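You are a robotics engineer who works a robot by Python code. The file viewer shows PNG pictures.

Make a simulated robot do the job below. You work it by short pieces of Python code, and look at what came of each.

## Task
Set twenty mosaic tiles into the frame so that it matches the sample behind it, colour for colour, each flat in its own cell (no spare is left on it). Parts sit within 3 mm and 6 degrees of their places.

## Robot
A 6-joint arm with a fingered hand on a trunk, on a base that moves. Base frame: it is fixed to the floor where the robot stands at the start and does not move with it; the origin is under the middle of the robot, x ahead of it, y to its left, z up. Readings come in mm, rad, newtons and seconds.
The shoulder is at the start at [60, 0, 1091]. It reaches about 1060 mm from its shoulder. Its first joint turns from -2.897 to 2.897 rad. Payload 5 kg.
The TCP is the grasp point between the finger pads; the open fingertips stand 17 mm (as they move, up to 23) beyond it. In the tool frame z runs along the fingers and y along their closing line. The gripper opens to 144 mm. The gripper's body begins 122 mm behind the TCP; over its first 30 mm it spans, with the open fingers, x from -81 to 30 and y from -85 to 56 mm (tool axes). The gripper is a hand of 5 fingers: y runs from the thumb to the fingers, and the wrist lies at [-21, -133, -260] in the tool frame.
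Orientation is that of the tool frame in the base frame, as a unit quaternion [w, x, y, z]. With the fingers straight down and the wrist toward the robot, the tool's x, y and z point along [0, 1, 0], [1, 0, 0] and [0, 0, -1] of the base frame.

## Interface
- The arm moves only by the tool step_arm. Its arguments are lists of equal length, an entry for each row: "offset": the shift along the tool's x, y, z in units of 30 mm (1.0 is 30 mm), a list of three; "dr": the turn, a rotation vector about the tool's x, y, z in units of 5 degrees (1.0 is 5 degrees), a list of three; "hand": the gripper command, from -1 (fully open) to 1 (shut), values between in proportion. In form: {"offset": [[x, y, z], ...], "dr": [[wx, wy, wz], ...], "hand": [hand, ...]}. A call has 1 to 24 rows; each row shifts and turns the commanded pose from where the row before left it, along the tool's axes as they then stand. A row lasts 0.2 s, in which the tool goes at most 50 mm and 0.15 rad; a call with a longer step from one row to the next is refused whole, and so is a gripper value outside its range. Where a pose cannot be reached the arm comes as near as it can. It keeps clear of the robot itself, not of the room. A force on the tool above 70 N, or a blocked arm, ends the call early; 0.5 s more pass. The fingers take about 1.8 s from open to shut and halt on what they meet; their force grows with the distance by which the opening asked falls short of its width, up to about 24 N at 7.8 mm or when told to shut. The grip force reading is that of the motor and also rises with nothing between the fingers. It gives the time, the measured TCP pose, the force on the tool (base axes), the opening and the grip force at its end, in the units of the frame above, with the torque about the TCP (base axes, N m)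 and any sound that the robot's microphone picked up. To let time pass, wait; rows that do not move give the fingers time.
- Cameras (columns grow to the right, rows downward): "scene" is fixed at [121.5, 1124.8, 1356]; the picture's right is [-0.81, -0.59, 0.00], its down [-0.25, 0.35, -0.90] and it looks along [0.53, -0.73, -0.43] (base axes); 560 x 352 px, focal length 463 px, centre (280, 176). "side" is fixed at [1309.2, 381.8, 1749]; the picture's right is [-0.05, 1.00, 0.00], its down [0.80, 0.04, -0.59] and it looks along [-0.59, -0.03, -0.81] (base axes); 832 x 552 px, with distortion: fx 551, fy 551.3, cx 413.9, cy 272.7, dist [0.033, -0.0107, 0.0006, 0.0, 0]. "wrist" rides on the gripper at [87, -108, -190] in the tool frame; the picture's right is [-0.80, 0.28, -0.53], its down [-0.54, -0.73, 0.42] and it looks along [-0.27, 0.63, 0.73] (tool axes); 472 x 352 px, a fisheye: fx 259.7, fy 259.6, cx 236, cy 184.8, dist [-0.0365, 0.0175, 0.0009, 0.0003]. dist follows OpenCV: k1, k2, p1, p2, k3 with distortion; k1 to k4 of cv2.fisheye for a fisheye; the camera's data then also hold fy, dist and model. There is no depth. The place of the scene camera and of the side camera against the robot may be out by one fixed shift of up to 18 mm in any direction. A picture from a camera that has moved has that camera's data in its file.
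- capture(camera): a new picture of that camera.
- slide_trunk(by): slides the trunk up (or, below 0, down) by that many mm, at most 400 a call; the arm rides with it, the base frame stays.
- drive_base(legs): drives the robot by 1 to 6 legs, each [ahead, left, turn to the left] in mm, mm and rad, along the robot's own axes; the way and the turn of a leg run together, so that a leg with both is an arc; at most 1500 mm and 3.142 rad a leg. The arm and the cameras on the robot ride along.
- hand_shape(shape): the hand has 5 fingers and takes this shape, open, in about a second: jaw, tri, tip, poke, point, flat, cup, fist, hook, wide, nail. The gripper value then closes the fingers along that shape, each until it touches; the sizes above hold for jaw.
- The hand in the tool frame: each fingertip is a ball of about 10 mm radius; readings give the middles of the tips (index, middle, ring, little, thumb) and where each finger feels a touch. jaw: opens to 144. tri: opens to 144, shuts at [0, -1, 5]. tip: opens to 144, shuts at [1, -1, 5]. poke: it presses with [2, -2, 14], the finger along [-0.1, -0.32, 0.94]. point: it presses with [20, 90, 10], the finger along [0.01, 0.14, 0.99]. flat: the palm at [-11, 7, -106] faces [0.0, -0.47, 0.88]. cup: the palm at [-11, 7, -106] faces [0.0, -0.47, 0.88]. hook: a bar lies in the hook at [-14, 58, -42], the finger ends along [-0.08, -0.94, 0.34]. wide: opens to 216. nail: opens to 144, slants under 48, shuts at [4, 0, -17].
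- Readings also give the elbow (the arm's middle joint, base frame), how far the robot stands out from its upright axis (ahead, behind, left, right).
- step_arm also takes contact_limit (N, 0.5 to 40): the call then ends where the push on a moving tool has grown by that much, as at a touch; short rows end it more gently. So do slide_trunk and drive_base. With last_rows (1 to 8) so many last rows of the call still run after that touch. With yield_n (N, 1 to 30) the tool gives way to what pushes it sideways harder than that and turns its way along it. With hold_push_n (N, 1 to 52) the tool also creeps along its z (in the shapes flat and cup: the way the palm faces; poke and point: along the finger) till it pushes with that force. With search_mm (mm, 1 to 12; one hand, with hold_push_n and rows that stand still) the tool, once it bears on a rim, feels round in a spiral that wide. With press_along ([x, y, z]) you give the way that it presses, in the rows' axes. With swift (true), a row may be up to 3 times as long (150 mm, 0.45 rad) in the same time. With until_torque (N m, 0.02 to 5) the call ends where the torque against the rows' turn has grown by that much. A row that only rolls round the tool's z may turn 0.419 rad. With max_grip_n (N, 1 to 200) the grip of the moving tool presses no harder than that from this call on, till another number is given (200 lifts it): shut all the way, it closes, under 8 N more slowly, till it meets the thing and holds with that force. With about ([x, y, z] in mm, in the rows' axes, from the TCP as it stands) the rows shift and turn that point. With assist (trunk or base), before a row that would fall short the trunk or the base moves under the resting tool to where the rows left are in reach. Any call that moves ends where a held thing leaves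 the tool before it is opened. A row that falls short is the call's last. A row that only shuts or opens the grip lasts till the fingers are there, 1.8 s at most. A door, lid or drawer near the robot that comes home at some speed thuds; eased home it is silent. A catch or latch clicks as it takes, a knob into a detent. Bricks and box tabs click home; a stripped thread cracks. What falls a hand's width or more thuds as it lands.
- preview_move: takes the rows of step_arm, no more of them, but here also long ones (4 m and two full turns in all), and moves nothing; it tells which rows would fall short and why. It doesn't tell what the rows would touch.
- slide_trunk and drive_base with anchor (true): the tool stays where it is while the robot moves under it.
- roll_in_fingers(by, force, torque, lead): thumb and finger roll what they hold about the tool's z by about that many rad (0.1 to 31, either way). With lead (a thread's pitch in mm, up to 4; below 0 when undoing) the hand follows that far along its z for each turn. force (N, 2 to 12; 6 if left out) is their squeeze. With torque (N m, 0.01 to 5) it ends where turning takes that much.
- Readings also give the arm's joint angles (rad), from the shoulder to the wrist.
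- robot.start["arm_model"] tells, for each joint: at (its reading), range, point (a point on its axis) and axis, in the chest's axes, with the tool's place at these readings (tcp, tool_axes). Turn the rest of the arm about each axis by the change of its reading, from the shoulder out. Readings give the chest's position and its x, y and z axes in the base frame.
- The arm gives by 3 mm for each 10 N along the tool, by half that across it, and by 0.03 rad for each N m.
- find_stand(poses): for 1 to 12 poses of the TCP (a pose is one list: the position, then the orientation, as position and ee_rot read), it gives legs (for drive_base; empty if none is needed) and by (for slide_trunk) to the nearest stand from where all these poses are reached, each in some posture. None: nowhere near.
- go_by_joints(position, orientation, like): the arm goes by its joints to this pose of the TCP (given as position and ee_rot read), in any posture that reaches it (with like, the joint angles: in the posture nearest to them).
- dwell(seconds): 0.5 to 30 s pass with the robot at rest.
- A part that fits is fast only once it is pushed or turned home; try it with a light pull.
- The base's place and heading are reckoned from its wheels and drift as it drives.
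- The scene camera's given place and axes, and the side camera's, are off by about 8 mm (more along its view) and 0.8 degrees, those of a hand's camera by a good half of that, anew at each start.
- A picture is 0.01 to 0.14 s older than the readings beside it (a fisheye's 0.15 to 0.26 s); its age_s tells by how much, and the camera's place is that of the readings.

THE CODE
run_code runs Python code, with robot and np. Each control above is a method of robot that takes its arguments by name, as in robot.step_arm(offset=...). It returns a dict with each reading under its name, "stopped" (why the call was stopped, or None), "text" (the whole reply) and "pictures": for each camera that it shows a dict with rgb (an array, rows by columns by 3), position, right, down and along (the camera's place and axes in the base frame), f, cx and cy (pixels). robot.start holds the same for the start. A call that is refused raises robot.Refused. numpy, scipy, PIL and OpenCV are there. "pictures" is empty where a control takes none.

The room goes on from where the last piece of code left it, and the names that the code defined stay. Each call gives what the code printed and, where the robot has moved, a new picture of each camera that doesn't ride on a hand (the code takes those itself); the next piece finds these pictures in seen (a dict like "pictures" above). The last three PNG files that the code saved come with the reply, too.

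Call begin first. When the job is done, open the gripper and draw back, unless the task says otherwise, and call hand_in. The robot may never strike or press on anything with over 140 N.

Request:
begin()

```text
The code runs in /workdir/runs/start0.
clock: 0.0
position: [505.2, -51.7, 1092.5]
ee_rot: [0.0, 0.707, 0.707, 0.0]
force: [-0.4, -0.2, -0.1]
torque: [-0.06, -0.02, -0.01]
finger_gap: 143.4
finger_force: 0.1
shape: jaw
fingertips: [[8.9, 80.7, 4.6], [-16.0, 81.7, 5.4], [-38.8, 83.0, 0.1], [-61.2, 80.1, -25.6], [-0.1, -83.2, 3.2]]
joint angles: [0.234, -0.347, 0.0, 2.218, 0.037, 0.756, -0.571]
elbow: [-20.6, 20.3, 1434.8]
trunk travel left (down, up): [-500.0, 90.0]
robot x, y, heading: [-0.1, -0.3, -0.002]
stands out: [613.0, 319.0, 319.0, 319.0]
chest position: [0.8, -0.5, 1090.4]
chest axes: [[1.0, 0.0, -0.0003], [0.0, 1.0, -0.0003], [0.0003, 0.0003, 1.0]]
at 0 s; pictures: scene, side
```

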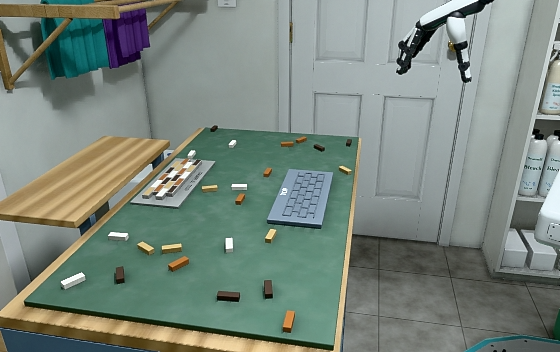

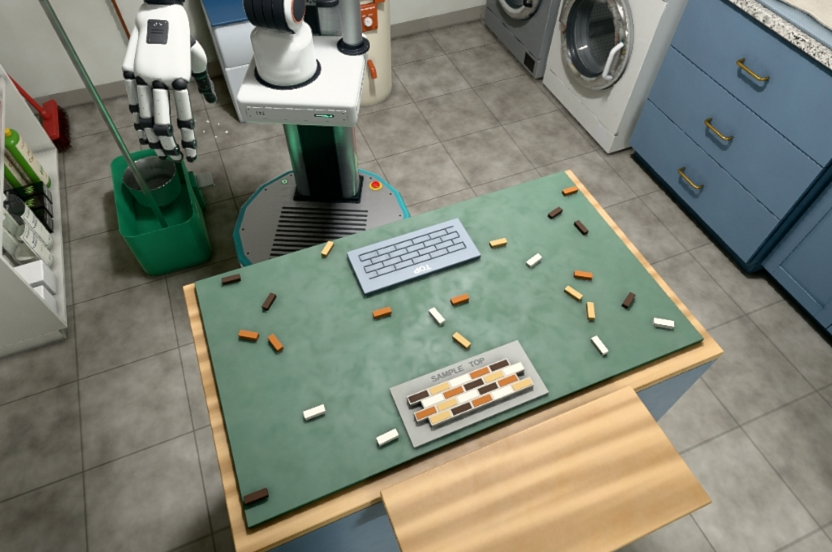

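```python
import numpy as np, cv2, time
from PIL import Image
s=robot.start
for k,v in s.items():
    if k!='pictures': print(k, ':', v if k!='text' else '')
for k,p in s['pictures'].items():
    print(k,{a:b for a,b in p.items() if a!='rgb'}, p['rgb'].shape)
im=s['pictures']['side']['rgb']
Image.fromarray(im[150:552,160:740]).resize((580*3,402*3),Image.LANCZOS).save('a.png')
r=robot.capture(camera='wrist')
p=r['pictures']['wrist']
print({a:b for a,b in p.items() if a!='rgb'})
Image.fromarray(p['rgb']).resize((944,704),Image.LANCZOS).save('b.png')
print([m for m in dir(robot) if not m.startswith('_')])
```

```text
stopped : None
text : 
clock : 0.0
position : [505.2, -51.7, 1092.5]
ee_rot : [0.0, 0.707, 0.707, 0.0]
force : [-0.4, -0.2, -0.1]
torque : [-0.06, -0.02, -0.01]
finger_gap : 143.4
finger_force : 0.1
shape : jaw
fingertips : [[8.9, 80.7, 4.6], [-16.0, 81.7, 5.4], [-38.8, 83.0, 0.1], [-61.2, 80.1, -25.6], [-0.1, -83.2, 3.2]]
joint angles : [0.234, -0.347, 0.0, 2.218, 0.037, 0.756, -0.571]
elbow : [-20.6, 20.3, 1434.8]
trunk travel left (down, up) : [-500.0, 90.0]
robot x, y, heading : [-0.1, -0.3, -0.002]
stands out : [613.0, 319.0, 319.0, 319.0]
chest position : [0.8, -0.5, 1090.4]
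chest axes : [[1.0, 0.0, -0.0003], [0.0, 1.0, -0.0003], [0.0003, 0.0003, 1.0]]
arm_model : {'at': [0.23405, -0.3468, 0.0, 2.21831, 0.0363, 0.75608, -0.57055], 'range': [[-2.86234, 2.86234], [-1.46608, 2.05949], [0.0, 0.0], [0.03491, 2.56563], [-2.86234, 2.86234], [-2.86234, 2.86234], [-3.00197, 3.00197]], 'point': [[59.7, -0.3, -171.4], [59.7, -0.3, 0.3], [24.6, 8.0, 100.1], [-21.6, 18.9, 346.2], [111.7, -12.8, 344.8], [370.9, -74.6, 262.2], [413.1, -74.6, 206.3]], 'axis': [[0.0003, 0.0003, -1.0], [0.2319, 0.9727, 0.0004], [0.0, 0.0, 0.0], [0.2319, 0.9727, 0.0004], [0.9292, -0.2214, -0.2959], [0.6745, 0.7288, -0.1177], [0.6021, 0.0002, -0.7984]], 'slides': [False, False, False, False, False, False, False], 'tcp': [504.3, -53.3, 2.1], 'tool_axes': [[0.0, 1.0, 0.0002], [1.0, 0.0, 0.0003], [0.0003, 0.0002, -1.0]]}
scene {'position': array([ 121.5, 1124.8, 1356. ]), 'right': array([-0.8097, -0.5868,  0.    ]), 'down': array([-0.2505,  0.3456, -0.9043]), 'along': array([ 0.5306, -0.7323, -0.4269]), 'f': 463.3, 'cx': 280.0, 'cy': 176.0, 'age_s': 0.105} (352, 560, 3)
wrist {'position': array([ 397.4,   34.5, 1284.5]), 'right': array([ 0.2838, -0.7962,  0.5343]), 'down': array([-0.7266, -0.5423, -0.422 ]), 'along': array([ 0.6257, -0.2685, -0.7324]), 'f': 259.7, 'cx': 236.0, 'cy': 184.8, 'fy': 259.6, 'dist': array([-0.0365,  0.0175,  0.0009,  0.0003]), 'model': 'fisheye', 'age_s': 0.231} (352, 472, 3)
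side {'position': array([1309.2,  381.8, 1749. ]), 'right': array([-0.0486,  0.9988,  0.    ]), 'down': array([ 0.8044,  0.0391, -0.5928]), 'along': array([-0.5921, -0.0288, -0.8053]), 'f': 551.0, 'cx': 413.9, 'cy': 272.7, 'fy': 551.3, 'dist': array([ 0.033 , -0.0107,  0.0006,  0.    ,  0.    ]), 'model': 'radial', 'age_s': 0.103} (552, 832, 3)
{'position': array([ 397.4,   34.5, 1284.5]), 'right': array([ 0.2838, -0.7962,  0.5343]), 'down': array([-0.7266, -0.5423, -0.422 ]), 'along': array([ 0.6257, -0.2685, -0.7324]), 'f': 259.7, 'cx': 236.0, 'cy': 184.8, 'fy': 259.6, 'dist': array([-0.0365,  0.0175,  0.0009,  0.0003]), 'model': 'fisheye', 'age_s': 0.231}
['Refused', 'start']
at 0 s; pictures: a.png, b.png
```

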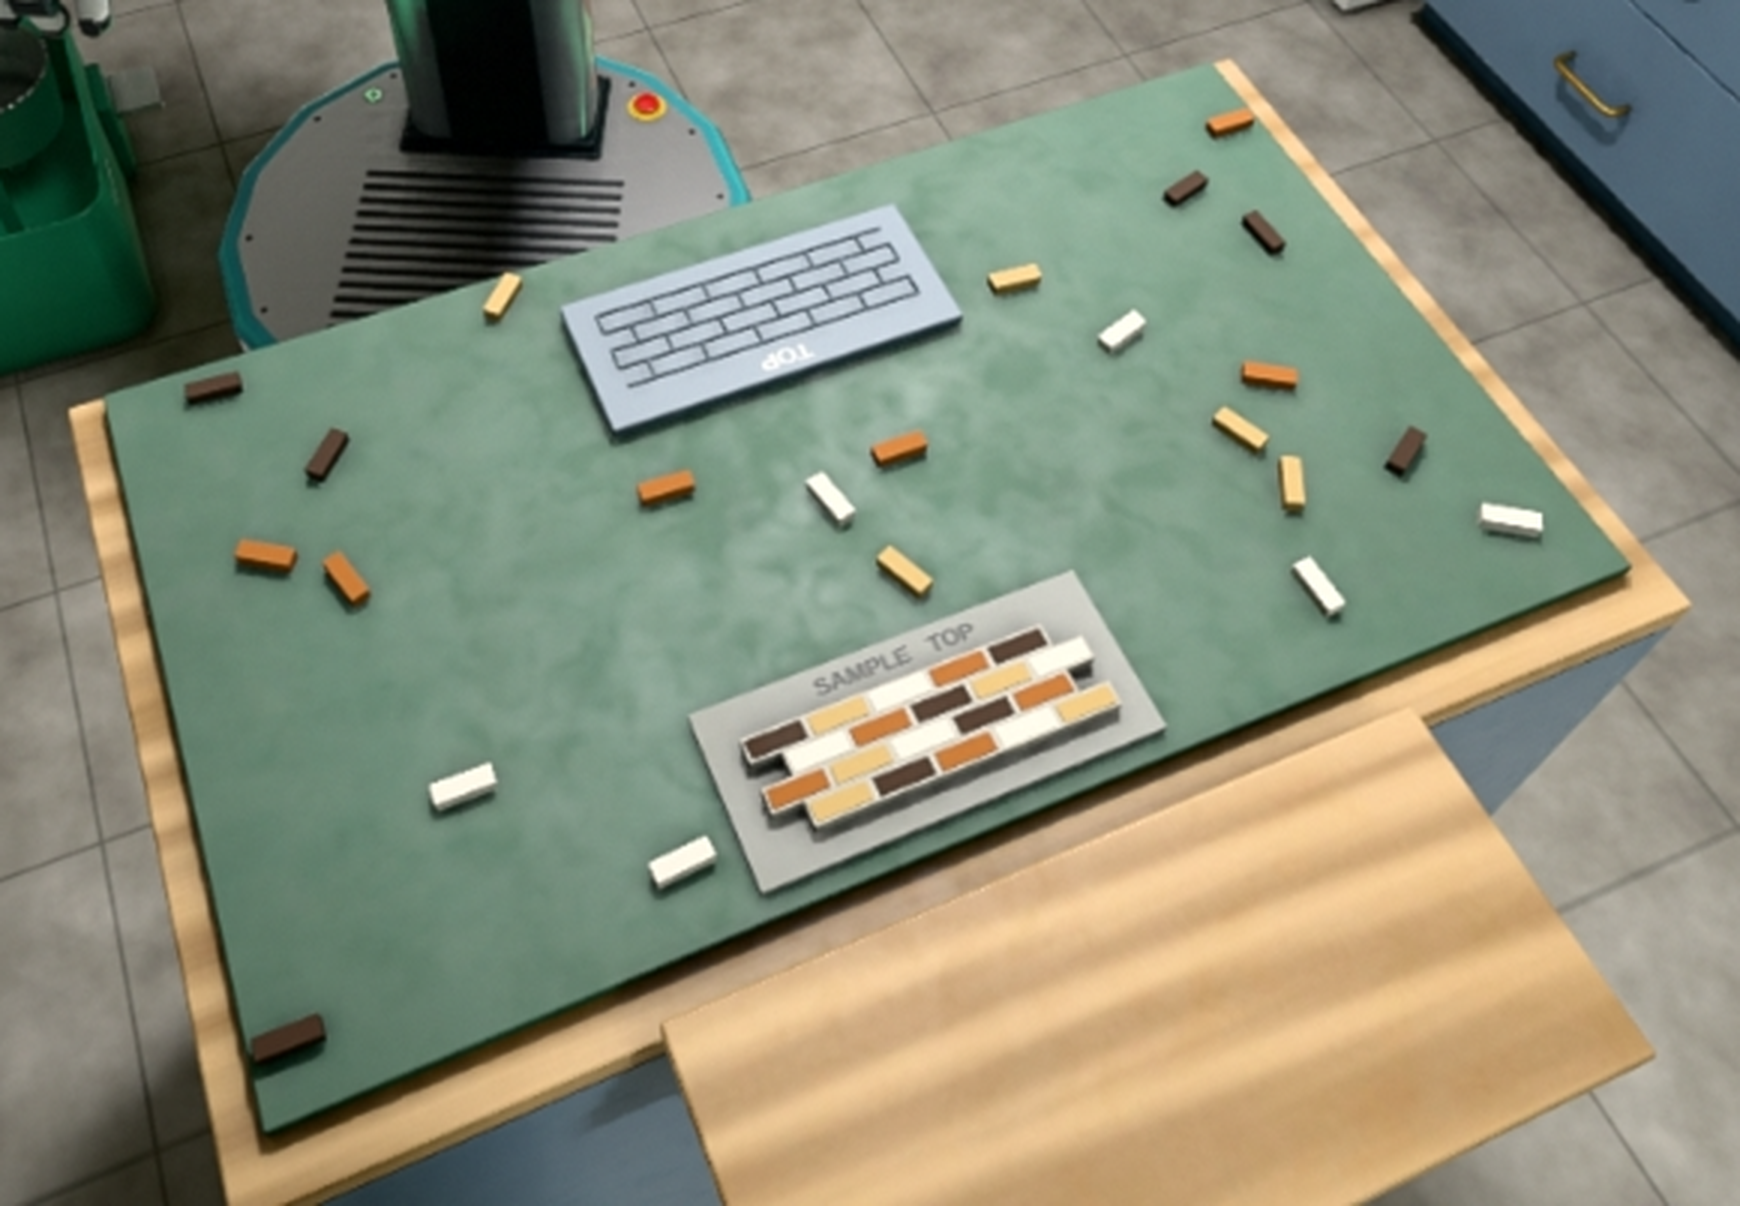

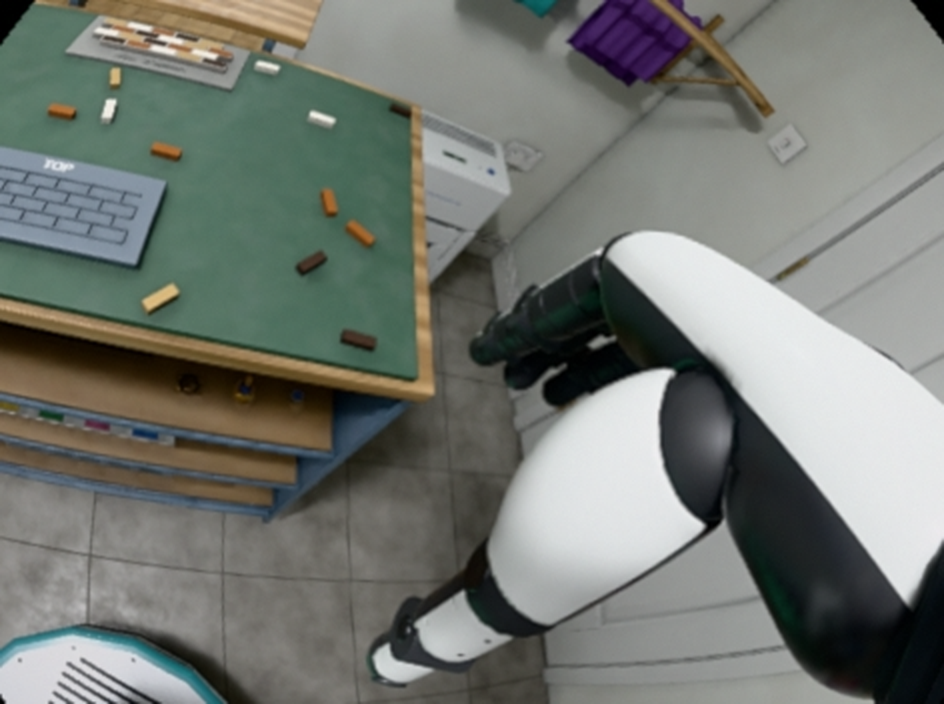

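```python
lib = r'''
import numpy as np, cv2, time, pickle
from PIL import Image, ImageDraw
from scipy.spatial.transform import Rotation as Rot
from scipy.optimize import least_squares
np.set_printoptions(precision=2,suppress=True,linewidth=160)
def camR(p):
    M=np.array([p['right'],p['down'],p['along']],float).T
    u,s_,vt=np.linalg.svd(M); return u@vt
def Kmat(p): return np.array([[p['f'],0,p['cx']],[0,p.get('fy',p['f']),p['cy']],[0,0,1.]])
def proj_c(p,Xc):
    Xc=np.atleast_2d(Xc)
    m=p.get('model')
    if m=='fisheye':
        r=np.hypot(Xc[:,0],Xc[:,1]); th=np.arctan2(r,Xc[:,2]); k=p['dist']
        td=th*(1+k[0]*th**2+k[1]*th**4+k[2]*th**6+k[3]*th**8)
        sc=td/np.maximum(r,1e-9); x=Xc[:,0]*sc; y=Xc[:,1]*sc
    else:
        x=Xc[:,0]/Xc[:,2]; y=Xc[:,1]/Xc[:,2]
        if m=='radial':
            k1,k2,p1,p2,k3=p['dist']; r2=x*x+y*y; f=1+k1*r2+k2*r2**2+k3*r2**3
            x,y=x*f+2*p1*x*y+p2*(r2+2*x*x), y*f+p1*(r2+2*y*y)+2*p2*x*y
    return np.stack([p['f']*x+p['cx'],p.get('fy',p['f'])*y+p['cy']],1)
def proj(p,X):
    X=np.atleast_2d(np.asarray(X,float))
    return proj_c(p,(X-p['position'])@camR(p))
def rays_c(p,uv):
    uv=np.atleast_2d(np.asarray(uv,float))
    m=p.get('model')
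    x=(uv[:,0]-p['cx'])/p['f']; y=(uv[:,1]-p['cy'])/p.get('fy',p['f'])
    if m=='fisheye':
        td=np.hypot(x,y); th=td.copy(); k=p['dist']
        for i in range(15): th=td/(1+k[0]*th**2+k[1]*th**4+k[2]*th**6+k[3]*th**8)
        sc=np.sin(th)/np.maximum(td,1e-9)
        return np.stack([x*sc,y*sc,np.cos(th)],1)
    if m=='radial':
        u=cv2.undistortPoints(uv.reshape(-1,1,2),Kmat(p),np.array(p['dist'],float)).reshape(-1,2); x,y=u[:,0],u[:,1]
    d=np.stack([x,y,np.ones_like(x)],1); return d/np.linalg.norm(d,axis=1,keepdims=True)
def rays(p,uv): return rays_c(p,uv)@camR(p).T
def onz(p,uv,z):
    d=rays(p,uv); t=(z-p['position'][2])/d[:,2]; return p['position']+d*t[:,None]
def tri(obs):
    A=np.zeros((3,3)); b=np.zeros(3)
    for p,uv in obs:
        d=rays(p,uv)[0]; M=np.eye(3)-np.outer(d,d); A+=M; b+=M@p['position']
    X=np.linalg.solve(A,b)
    return X,[float(np.linalg.norm(proj(p,X)[0]-np.array(uv))) for p,uv in obs]
def q2R(q): return Rot.from_quat([q[1],q[2],q[3],q[0]]).as_matrix()
def R2q(R):
    q=Rot.from_matrix(R).as_quat(); return [float(q[3]),float(q[0]),float(q[1]),float(q[2])]
def crop(im,x0,y0,x1,y1,k,name=None):
    I=Image.fromarray(im[y0:y1,x0:x1]).resize(((x1-x0)*k,(y1-y0)*k),Image.BICUBIC)
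    if name: I.save(name)
    return I
def ortho(p,c,ang,w,h,z,res=4):
    # picture right = direction ang (deg) in base xy; picture up = 90 deg ccw of it
    a=np.radians(ang); ex=np.array([np.cos(a),np.sin(a)]); ey=np.array([-np.sin(a),np.cos(a)])
    W,H=int(w*res),int(h*res)
    U,V=np.meshgrid((np.arange(W)-W/2)/res,-(np.arange(H)-H/2)/res)
    X=np.stack([c[0]+U*ex[0]+V*ey[0],c[1]+U*ex[1]+V*ey[1],np.full_like(U,z)],-1).reshape(-1,3)
    uv=proj(p,X).reshape(H,W,2).astype(np.float32)
    return cv2.remap(p['rgb'],uv[...,0],uv[...,1],cv2.INTER_CUBIC)
'''
open('lib.py','w').write(lib); exec(lib)
S0=s['pictures']['side']; C0=s['pictures']['scene']; W0=s['pictures']['wrist']
def a2s(x,y): return (160+(x+.5)/3-.5,150+(y+.5)/3-.5)
pairs={'white L1':(a2s(462,783),(232,143)),'orange mid':(a2s(665,485),(267,171)),'yellow near':(a2s(502,294),(344.5,169)),'white far':(a2s(1511,516),(73,279)),'orange corner':(a2s(1230,121),(288.5,319)),'white mid':(a2s(830,495),(239.5,186))}
for k,(u,v) in pairs.items():
    print(k,tri([(S0,u),(C0,v)]))
crop(C0['rgb'],0,110,400,352,4,'a.png')
crop(S0['rgb'],335,205,495,305,9,'b.png')
crop(S0['rgb'],385,335,555,455,9,'c.png')
```

```text
white L1 (array([959.76, 199.77, 875.62]), [1.0255628641092696, 0.5926486349046027])
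orange mid (array([761.14, 295.13, 876.19]), [0.735990562088441, 0.5530442243179561])
yellow near (array([612.31, 170.94, 875.07]), [0.11869574733629017, 0.09597165061602181])
white far (array([758.33, 819.06, 875.23]), [3.5587773918661205, 3.924430621751994])
orange corner (array([421.76, 685.55, 871.21]), [0.9966388778785293, 1.485440245886663])
white mid (array([762.94, 398.03, 875.46]), [0.740558349309165, 0.5926800961584037])
at 0 s; pictures: a.png, b.png, c.png
```

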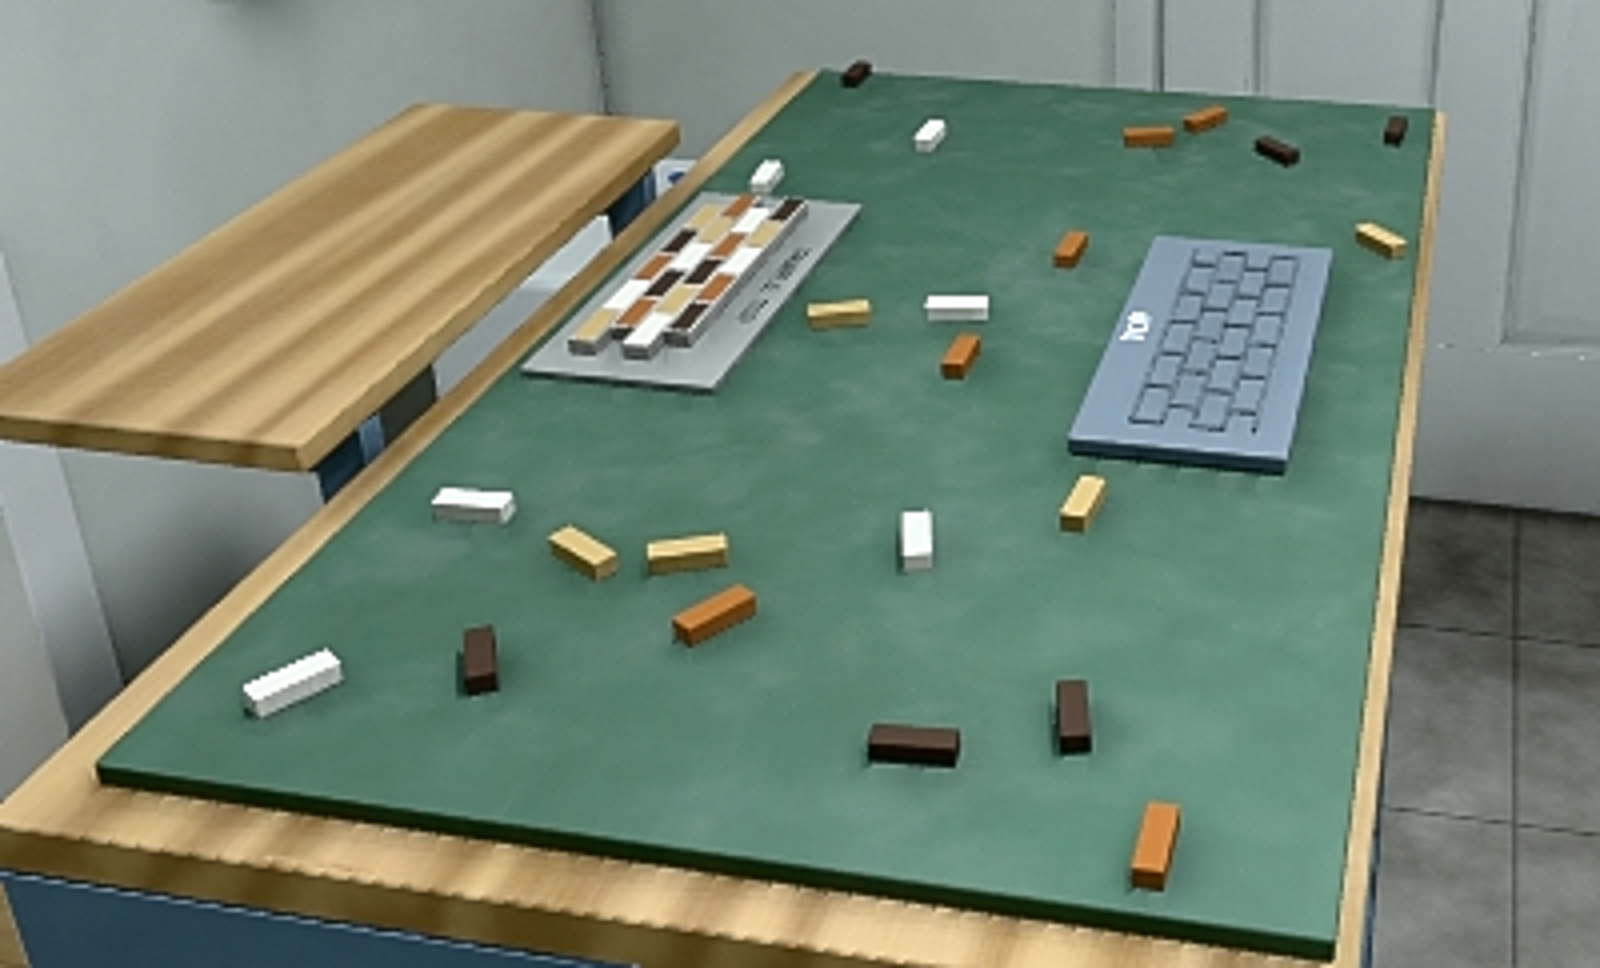

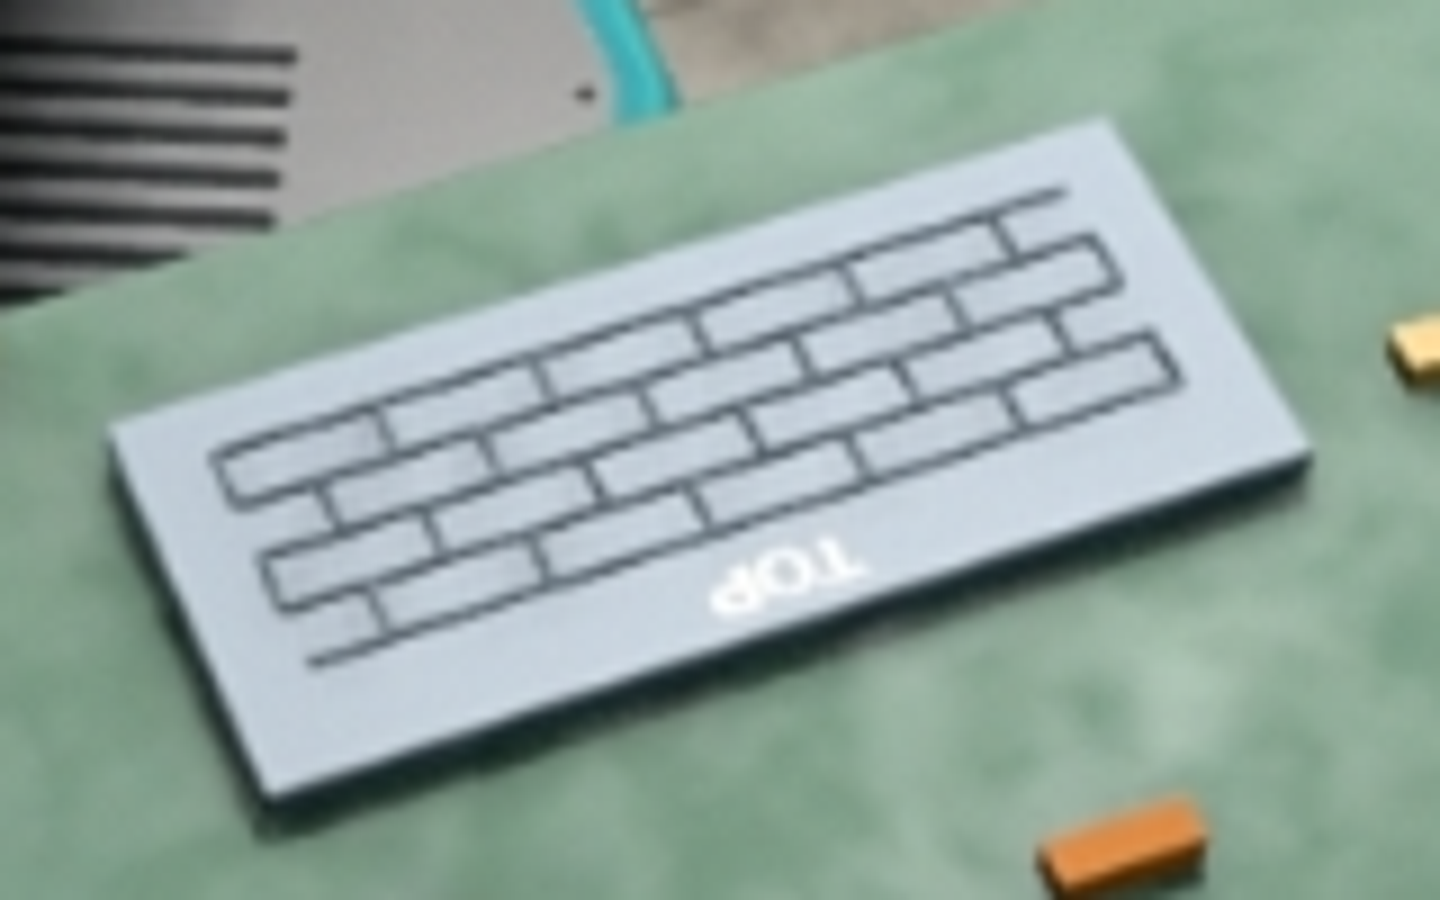

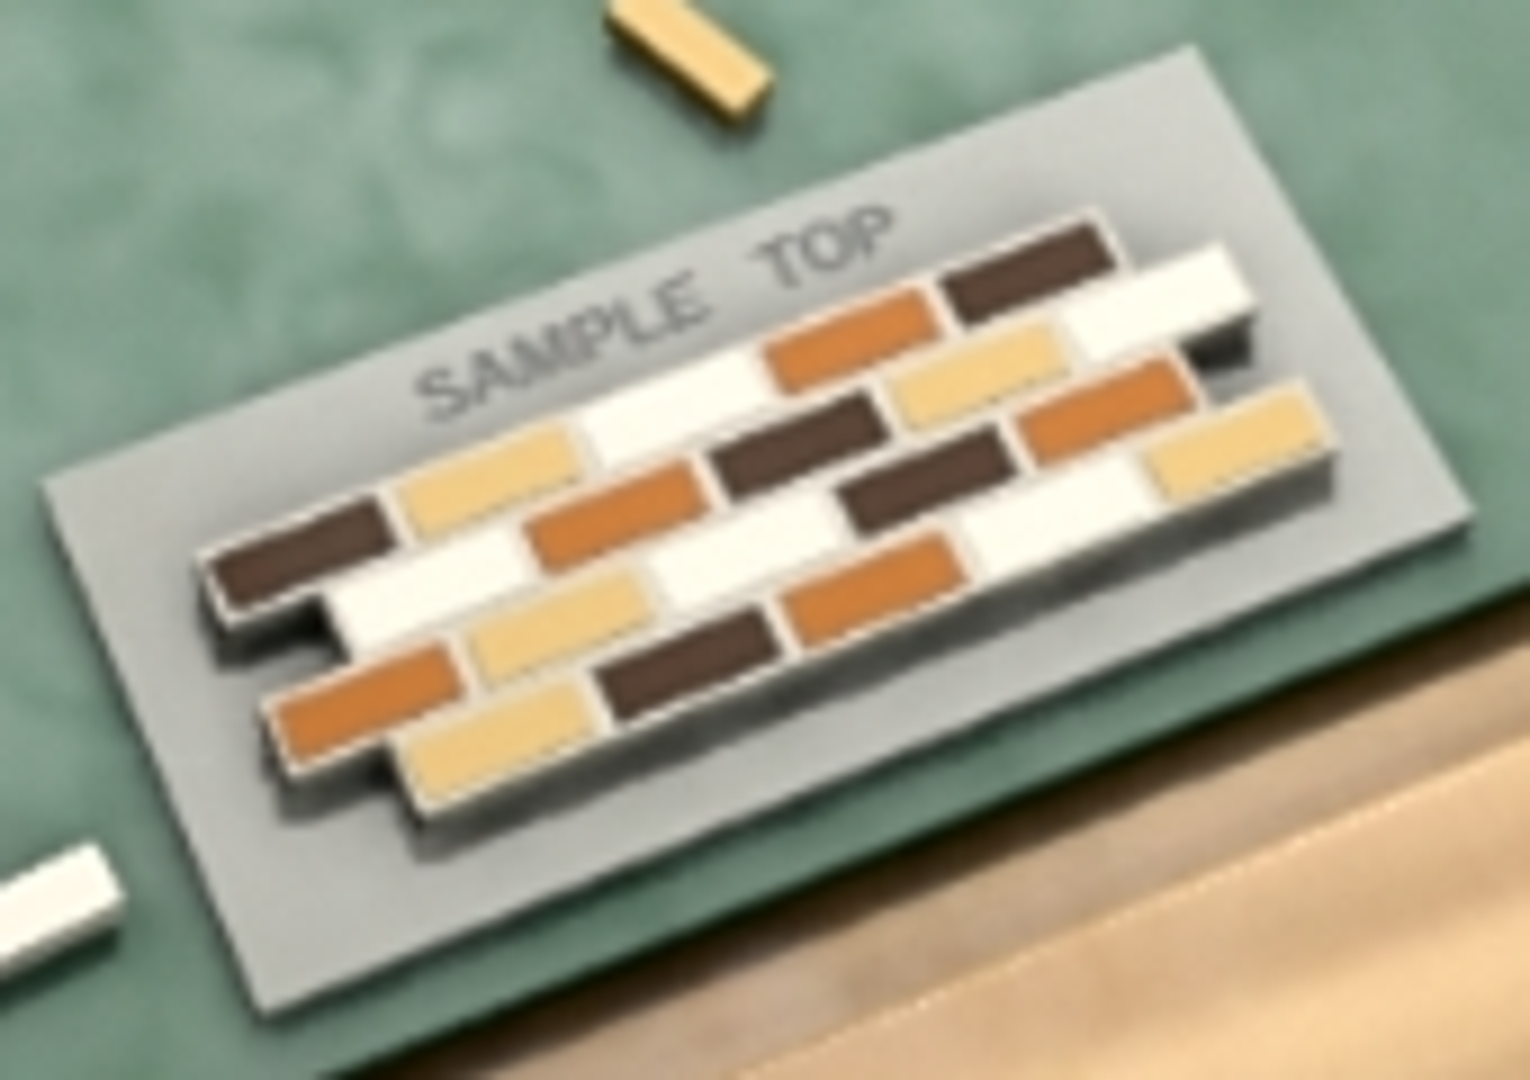

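```python
c=(740,400)
o=ortho(S0,c,-90,1200,900,875,1.4)
I=Image.fromarray(o); d=ImageDraw.Draw(I)
def m(x,y): return (I.size[0]/2-(y-c[1])*1.4, I.size[1]/2-(x-c[0])*1.4)
for x in range(300,1200,100):
    d.line([m(x,-200),m(x,1000)],fill=(255,0,0)); d.text(m(x,990),str(x),fill=(255,255,0))
for y in range(-200,1001,100):
    d.line([m(300,y),m(1200,y)],fill=(255,0,0)); d.text(m(1180,y),str(y),fill=(255,255,0))
I.save('a.png')
def b2s(x,y): return (335+(x+.5)/9-.5,205+(y+.5)/9-.5)
P=onz(S0,[b2s(108,428),b2s(1107,117),b2s(1311,448),b2s(270,798),b2s(211,456),b2s(1066,188),b2s(1183,384),b2s(306,665)],875)
print(P)
print(np.linalg.norm(P[0]-P[1]),np.linalg.norm(P[1]-P[2]),np.linalg.norm(P[4]-P[5])/5.5,np.linalg.norm(P[5]-P[6])/4, np.degrees(np.arctan2(*(P[0]-P[1])[[1,0]])))
```

```text
[[621.55 211.86 875.  ]
 [516.82 436.14 875.  ]
 [614.15 481.99 875.  ]
 [719.95 258.46 875.  ]
 [628.4  235.85 875.  ]
 [539.5  426.63 875.  ]
 [597.07 453.48 875.  ]
 [684.82 262.71 875.  ]]
247.5291097694941 107.58993627582274 38.26672986863721 15.879928199107963 -64.96757971225294
at 0 s; pictures: a.png
```

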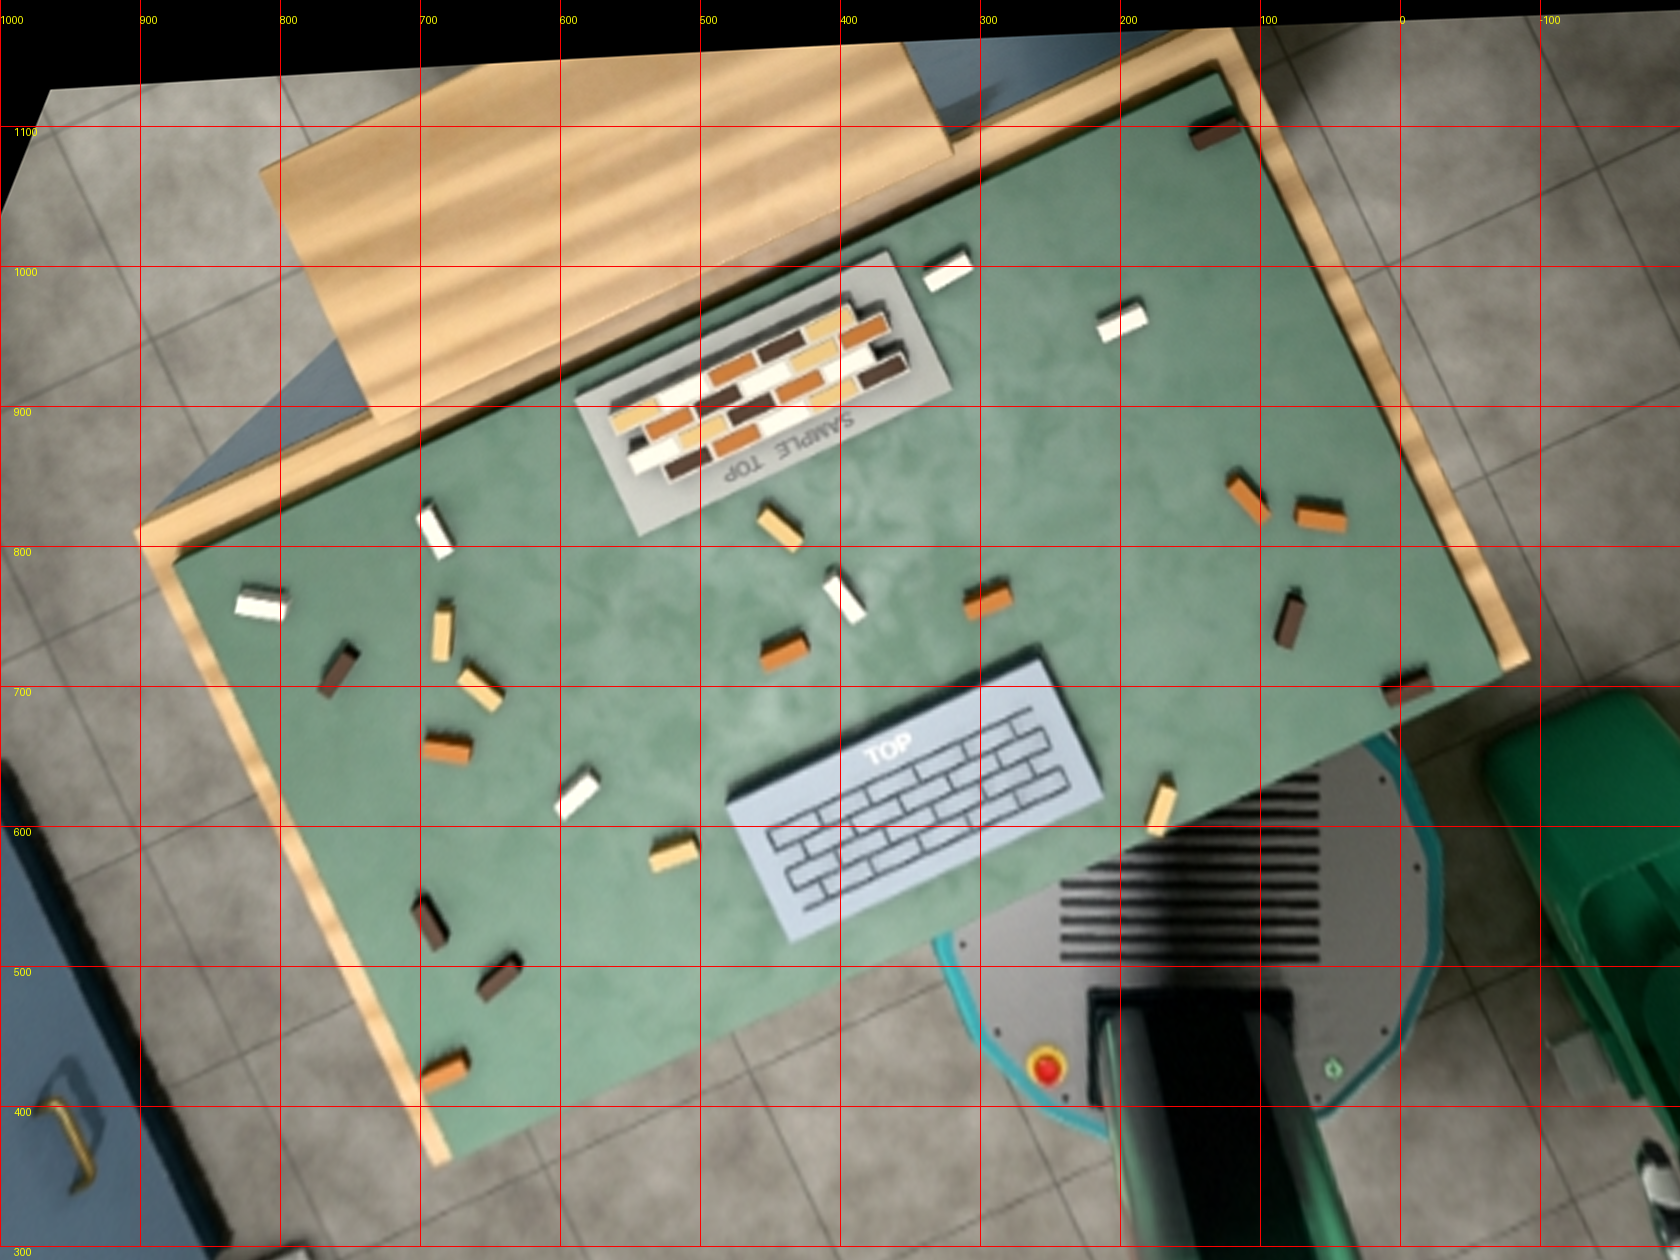

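```python
def brief(r):
    print('t',r['clock'],'pos',r['position'],'q',r['ee_rot'],'F',r['force'],'gap',r['finger_gap'],'ff',r['finger_force'],'stop',r['stopped'])
r=robot.drive_base(legs=[[0,0,0.437],[200,40,0]])
print(r['text'])
r=robot.hand_shape(shape='nail')
print(r['text'])
p=robot.capture(camera='wrist')['pictures']['wrist']
Image.fromarray(p['rgb']).resize((1416,1056),Image.BICUBIC).save('a.png')
```

```text
clock: 3.2
position: [651.2, 292.8, 1092.0]
ee_rot: [0.0, 0.537, 0.844, -0.001]
force: [-0.6, 0.0, -0.2]
torque: [0.01, 0.0, 0.03]
finger_gap: 143.6
finger_force: 0.2
shape: jaw
fingertips: [[8.9, 80.7, 4.6], [-16.0, 81.7, 5.4], [-38.8, 83.0, 0.1], [-61.2, 80.1, -25.6], [-0.1, -83.2, 3.2]]
joint angles: [0.234, -0.347, 0.0, 2.218, 0.035, 0.757, -0.569]
elbow: [145.5, 138.3, 1438.8]
trunk travel left (down, up): [-500.0, 90.0]
robot x, y, heading: [171.4, 128.4, 0.436]
stands out: [613.0, 319.0, 319.0, 319.0]
chest position: [171.6, 128.6, 1090.7]
chest axes: [[0.9057, 0.4238, -0.0004], [-0.4238, 0.9057, -0.0003], [0.0002, 0.0004, 1.0]]
clock: 4.1
position: [651.1, 292.7, 1092.3]
ee_rot: [0.001, 0.537, 0.843, 0.0]
force: [-0.3, -0.1, 0.1]
torque: [-0.02, -0.01, 0.02]
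finger_gap: 140.3
finger_force: 0.1
shape: nail
fingertips: [[-0.3, 76.0, 4.8], [-12.3, -4.9, -65.3], [-36.8, -11.0, -71.3], [-51.7, -13.3, -80.5], [-0.1, -83.2, 3.2]]
joint angles: [0.234, -0.347, 0.0, 2.218, 0.033, 0.756, -0.567]
elbow: [145.5, 138.3, 1438.8]
trunk travel left (down, up): [-500.0, 90.0]
robot x, y, heading: [171.5, 128.4, 0.436]
stands out: [594.0, 319.0, 319.0, 319.0]
chest position: [171.6, 128.6, 1090.7]
chest axes: [[0.9057, 0.4239, -0.0002], [-0.4239, 0.9057, -0.0003], [0.0001, 0.0004, 1.0]]
at 4 s; pictures: scene, side, a.png
```

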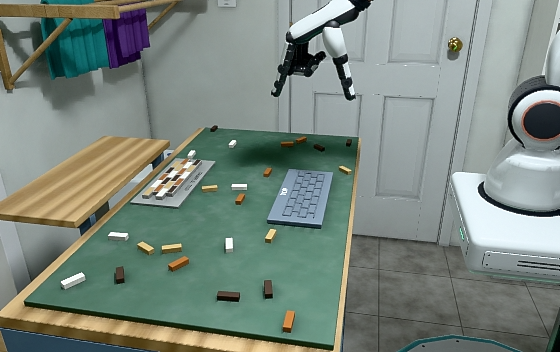

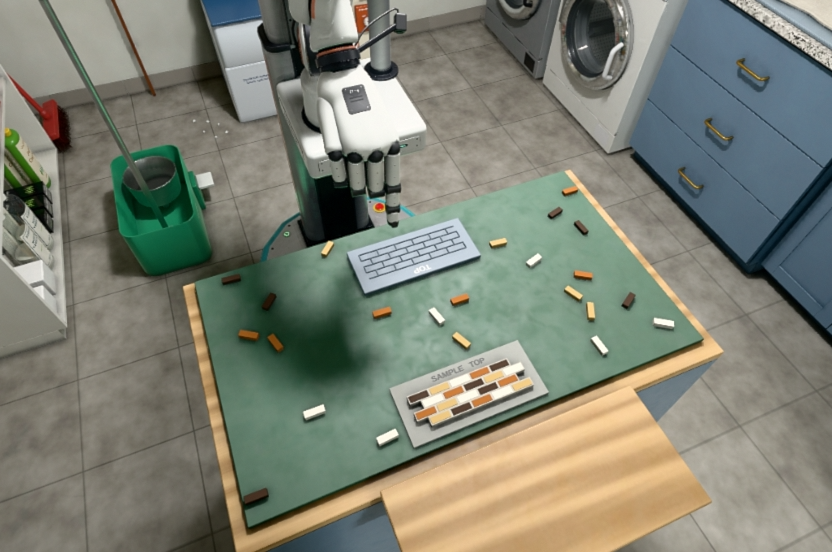

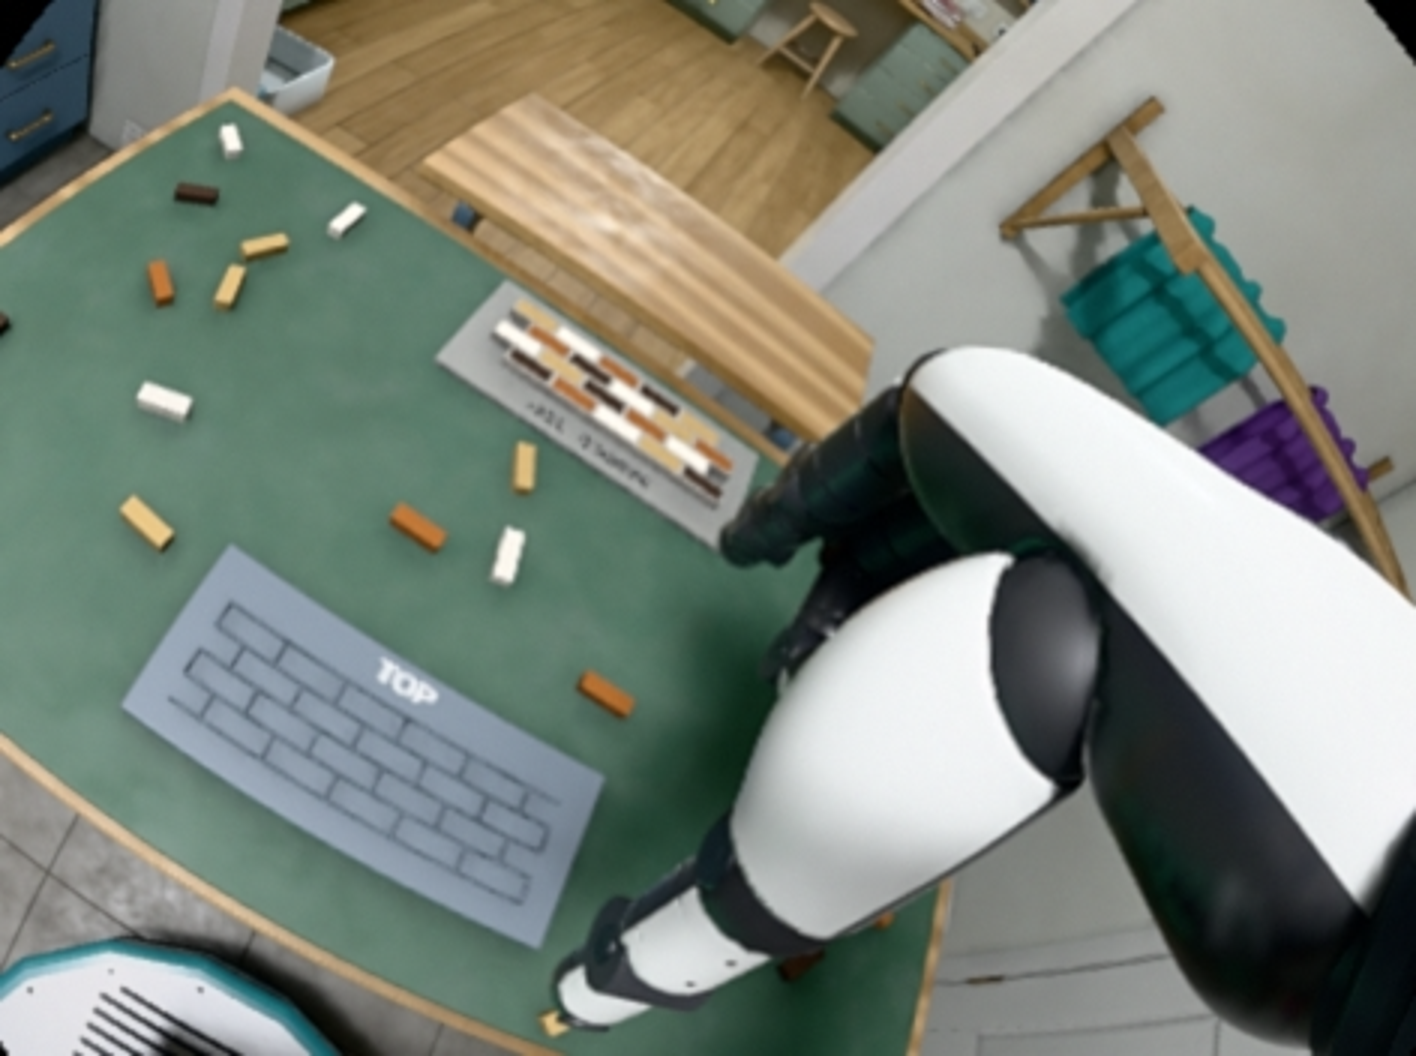

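```python
def still(h,n=1,**k): return robot.step_arm(offset=[[0,0,0]]*n,dr=[[0,0,0]]*n,hand=[h]*n,**k)
ims=[];ims2=[]
for h in [0,0.3,0.4,0.5,0.6,0.7,0.8,0.9,1.0]:
    r=still(h,4)
    print(h,r['finger_gap'],r['finger_force'],r['fingertips'][0],r['fingertips'][4],r['position'],list(r['pictures']))
    if h in (0.3,0.6,0.8,1.0):
        p=robot.capture(camera='wrist')['pictures']['wrist']
        ims.append(np.array(crop(p['rgb'],170,170,330,340,4)))
        p=robot.capture(camera='scene')['pictures']['scene']
        ims2.append(np.array(crop(p['rgb'],265,10,365,120,6)))
Image.fromarray(np.vstack([np.hstack(ims[:2]),np.hstack(ims[2:])])).save('a.png')
Image.fromarray(np.vstack([np.hstack(ims2[:2]),np.hstack(ims2[2:])])).save('b.png')
print(r['text'])
```

```text
0 72.0 0.1 [0.5, 45.8, 5.4] [-0.3, -46.9, 3.7] [651.1, 292.8, 1092.1] []
0.3 50.1 0.0 [1.7, 36.0, -13.7] [2.3, -37.1, -15.0] [651.1, 292.8, 1092.1] []
0.4 40.2 0.0 [2.3, 31.6, -16.3] [1.8, -33.0, -18.1] [651.1, 292.8, 1092.1] []
0.5 33.9 0.0 [2.8, 28.1, -16.2] [3.1, -29.2, -17.0] [651.1, 292.8, 1092.1] []
0.6 26.2 0.1 [2.8, 24.1, -15.3] [2.9, -25.5, -18.5] [651.1, 292.8, 1092.1] []
0.7 19.9 0.0 [3.0, 21.2, -15.9] [3.3, -23.4, -17.7] [651.1, 292.8, 1092.1] []
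0.8 13.7 0.1 [3.6, 18.4, -16.3] [2.9, -17.9, -18.5] [651.1, 292.8, 1092.1] []
0.9 7.8 0.0 [4.4, 14.0, -16.2] [2.9, -14.7, -17.7] [651.1, 292.8, 1092.1] []
1.0 0.2 24.7 [6.9, 7.1, -17.1] [3.1, -6.8, -19.0] [651.1, 292.8, 1092.1] []
clock: 17.9
position: [651.1, 292.8, 1092.1]
ee_rot: [0.0, 0.537, 0.844, 0.0]
force: [0.1, 0.7, -0.2]
mean force: [0.07, -0.29, 0.08]
torque: [0.03, 0.02, 0.02]
finger_gap: 0.2
finger_force: 24.7
shape: nail
fingertips: [[6.9, 7.1, -17.1], [-11.7, -5.9, -78.6], [-36.0, -8.7, -88.9], [-52.0, -8.6, -97.0], [3.1, -6.8, -19.0]]
joint angles: [0.234, -0.347, 0.0, 2.218, 0.035, 0.757, -0.569]
elbow: [145.5, 138.3, 1438.8]
joints allow a turn about the tool's z of: [0.0, -1.92]
trunk travel left (down, up): [-500.0, 90.0]
robot x, y, heading: [171.5, 128.4, 0.436]
stands out: [575.0, 319.0, 319.0, 319.0]
chest position: [171.6, 128.6, 1090.7]
chest axes: [[0.9057, 0.4239, -0.0003], [-0.4239, 0.9057, -0.0003], [0.0001, 0.0004, 1.0]]
at 18 s; pictures: scene, side, a.png, b.png
```

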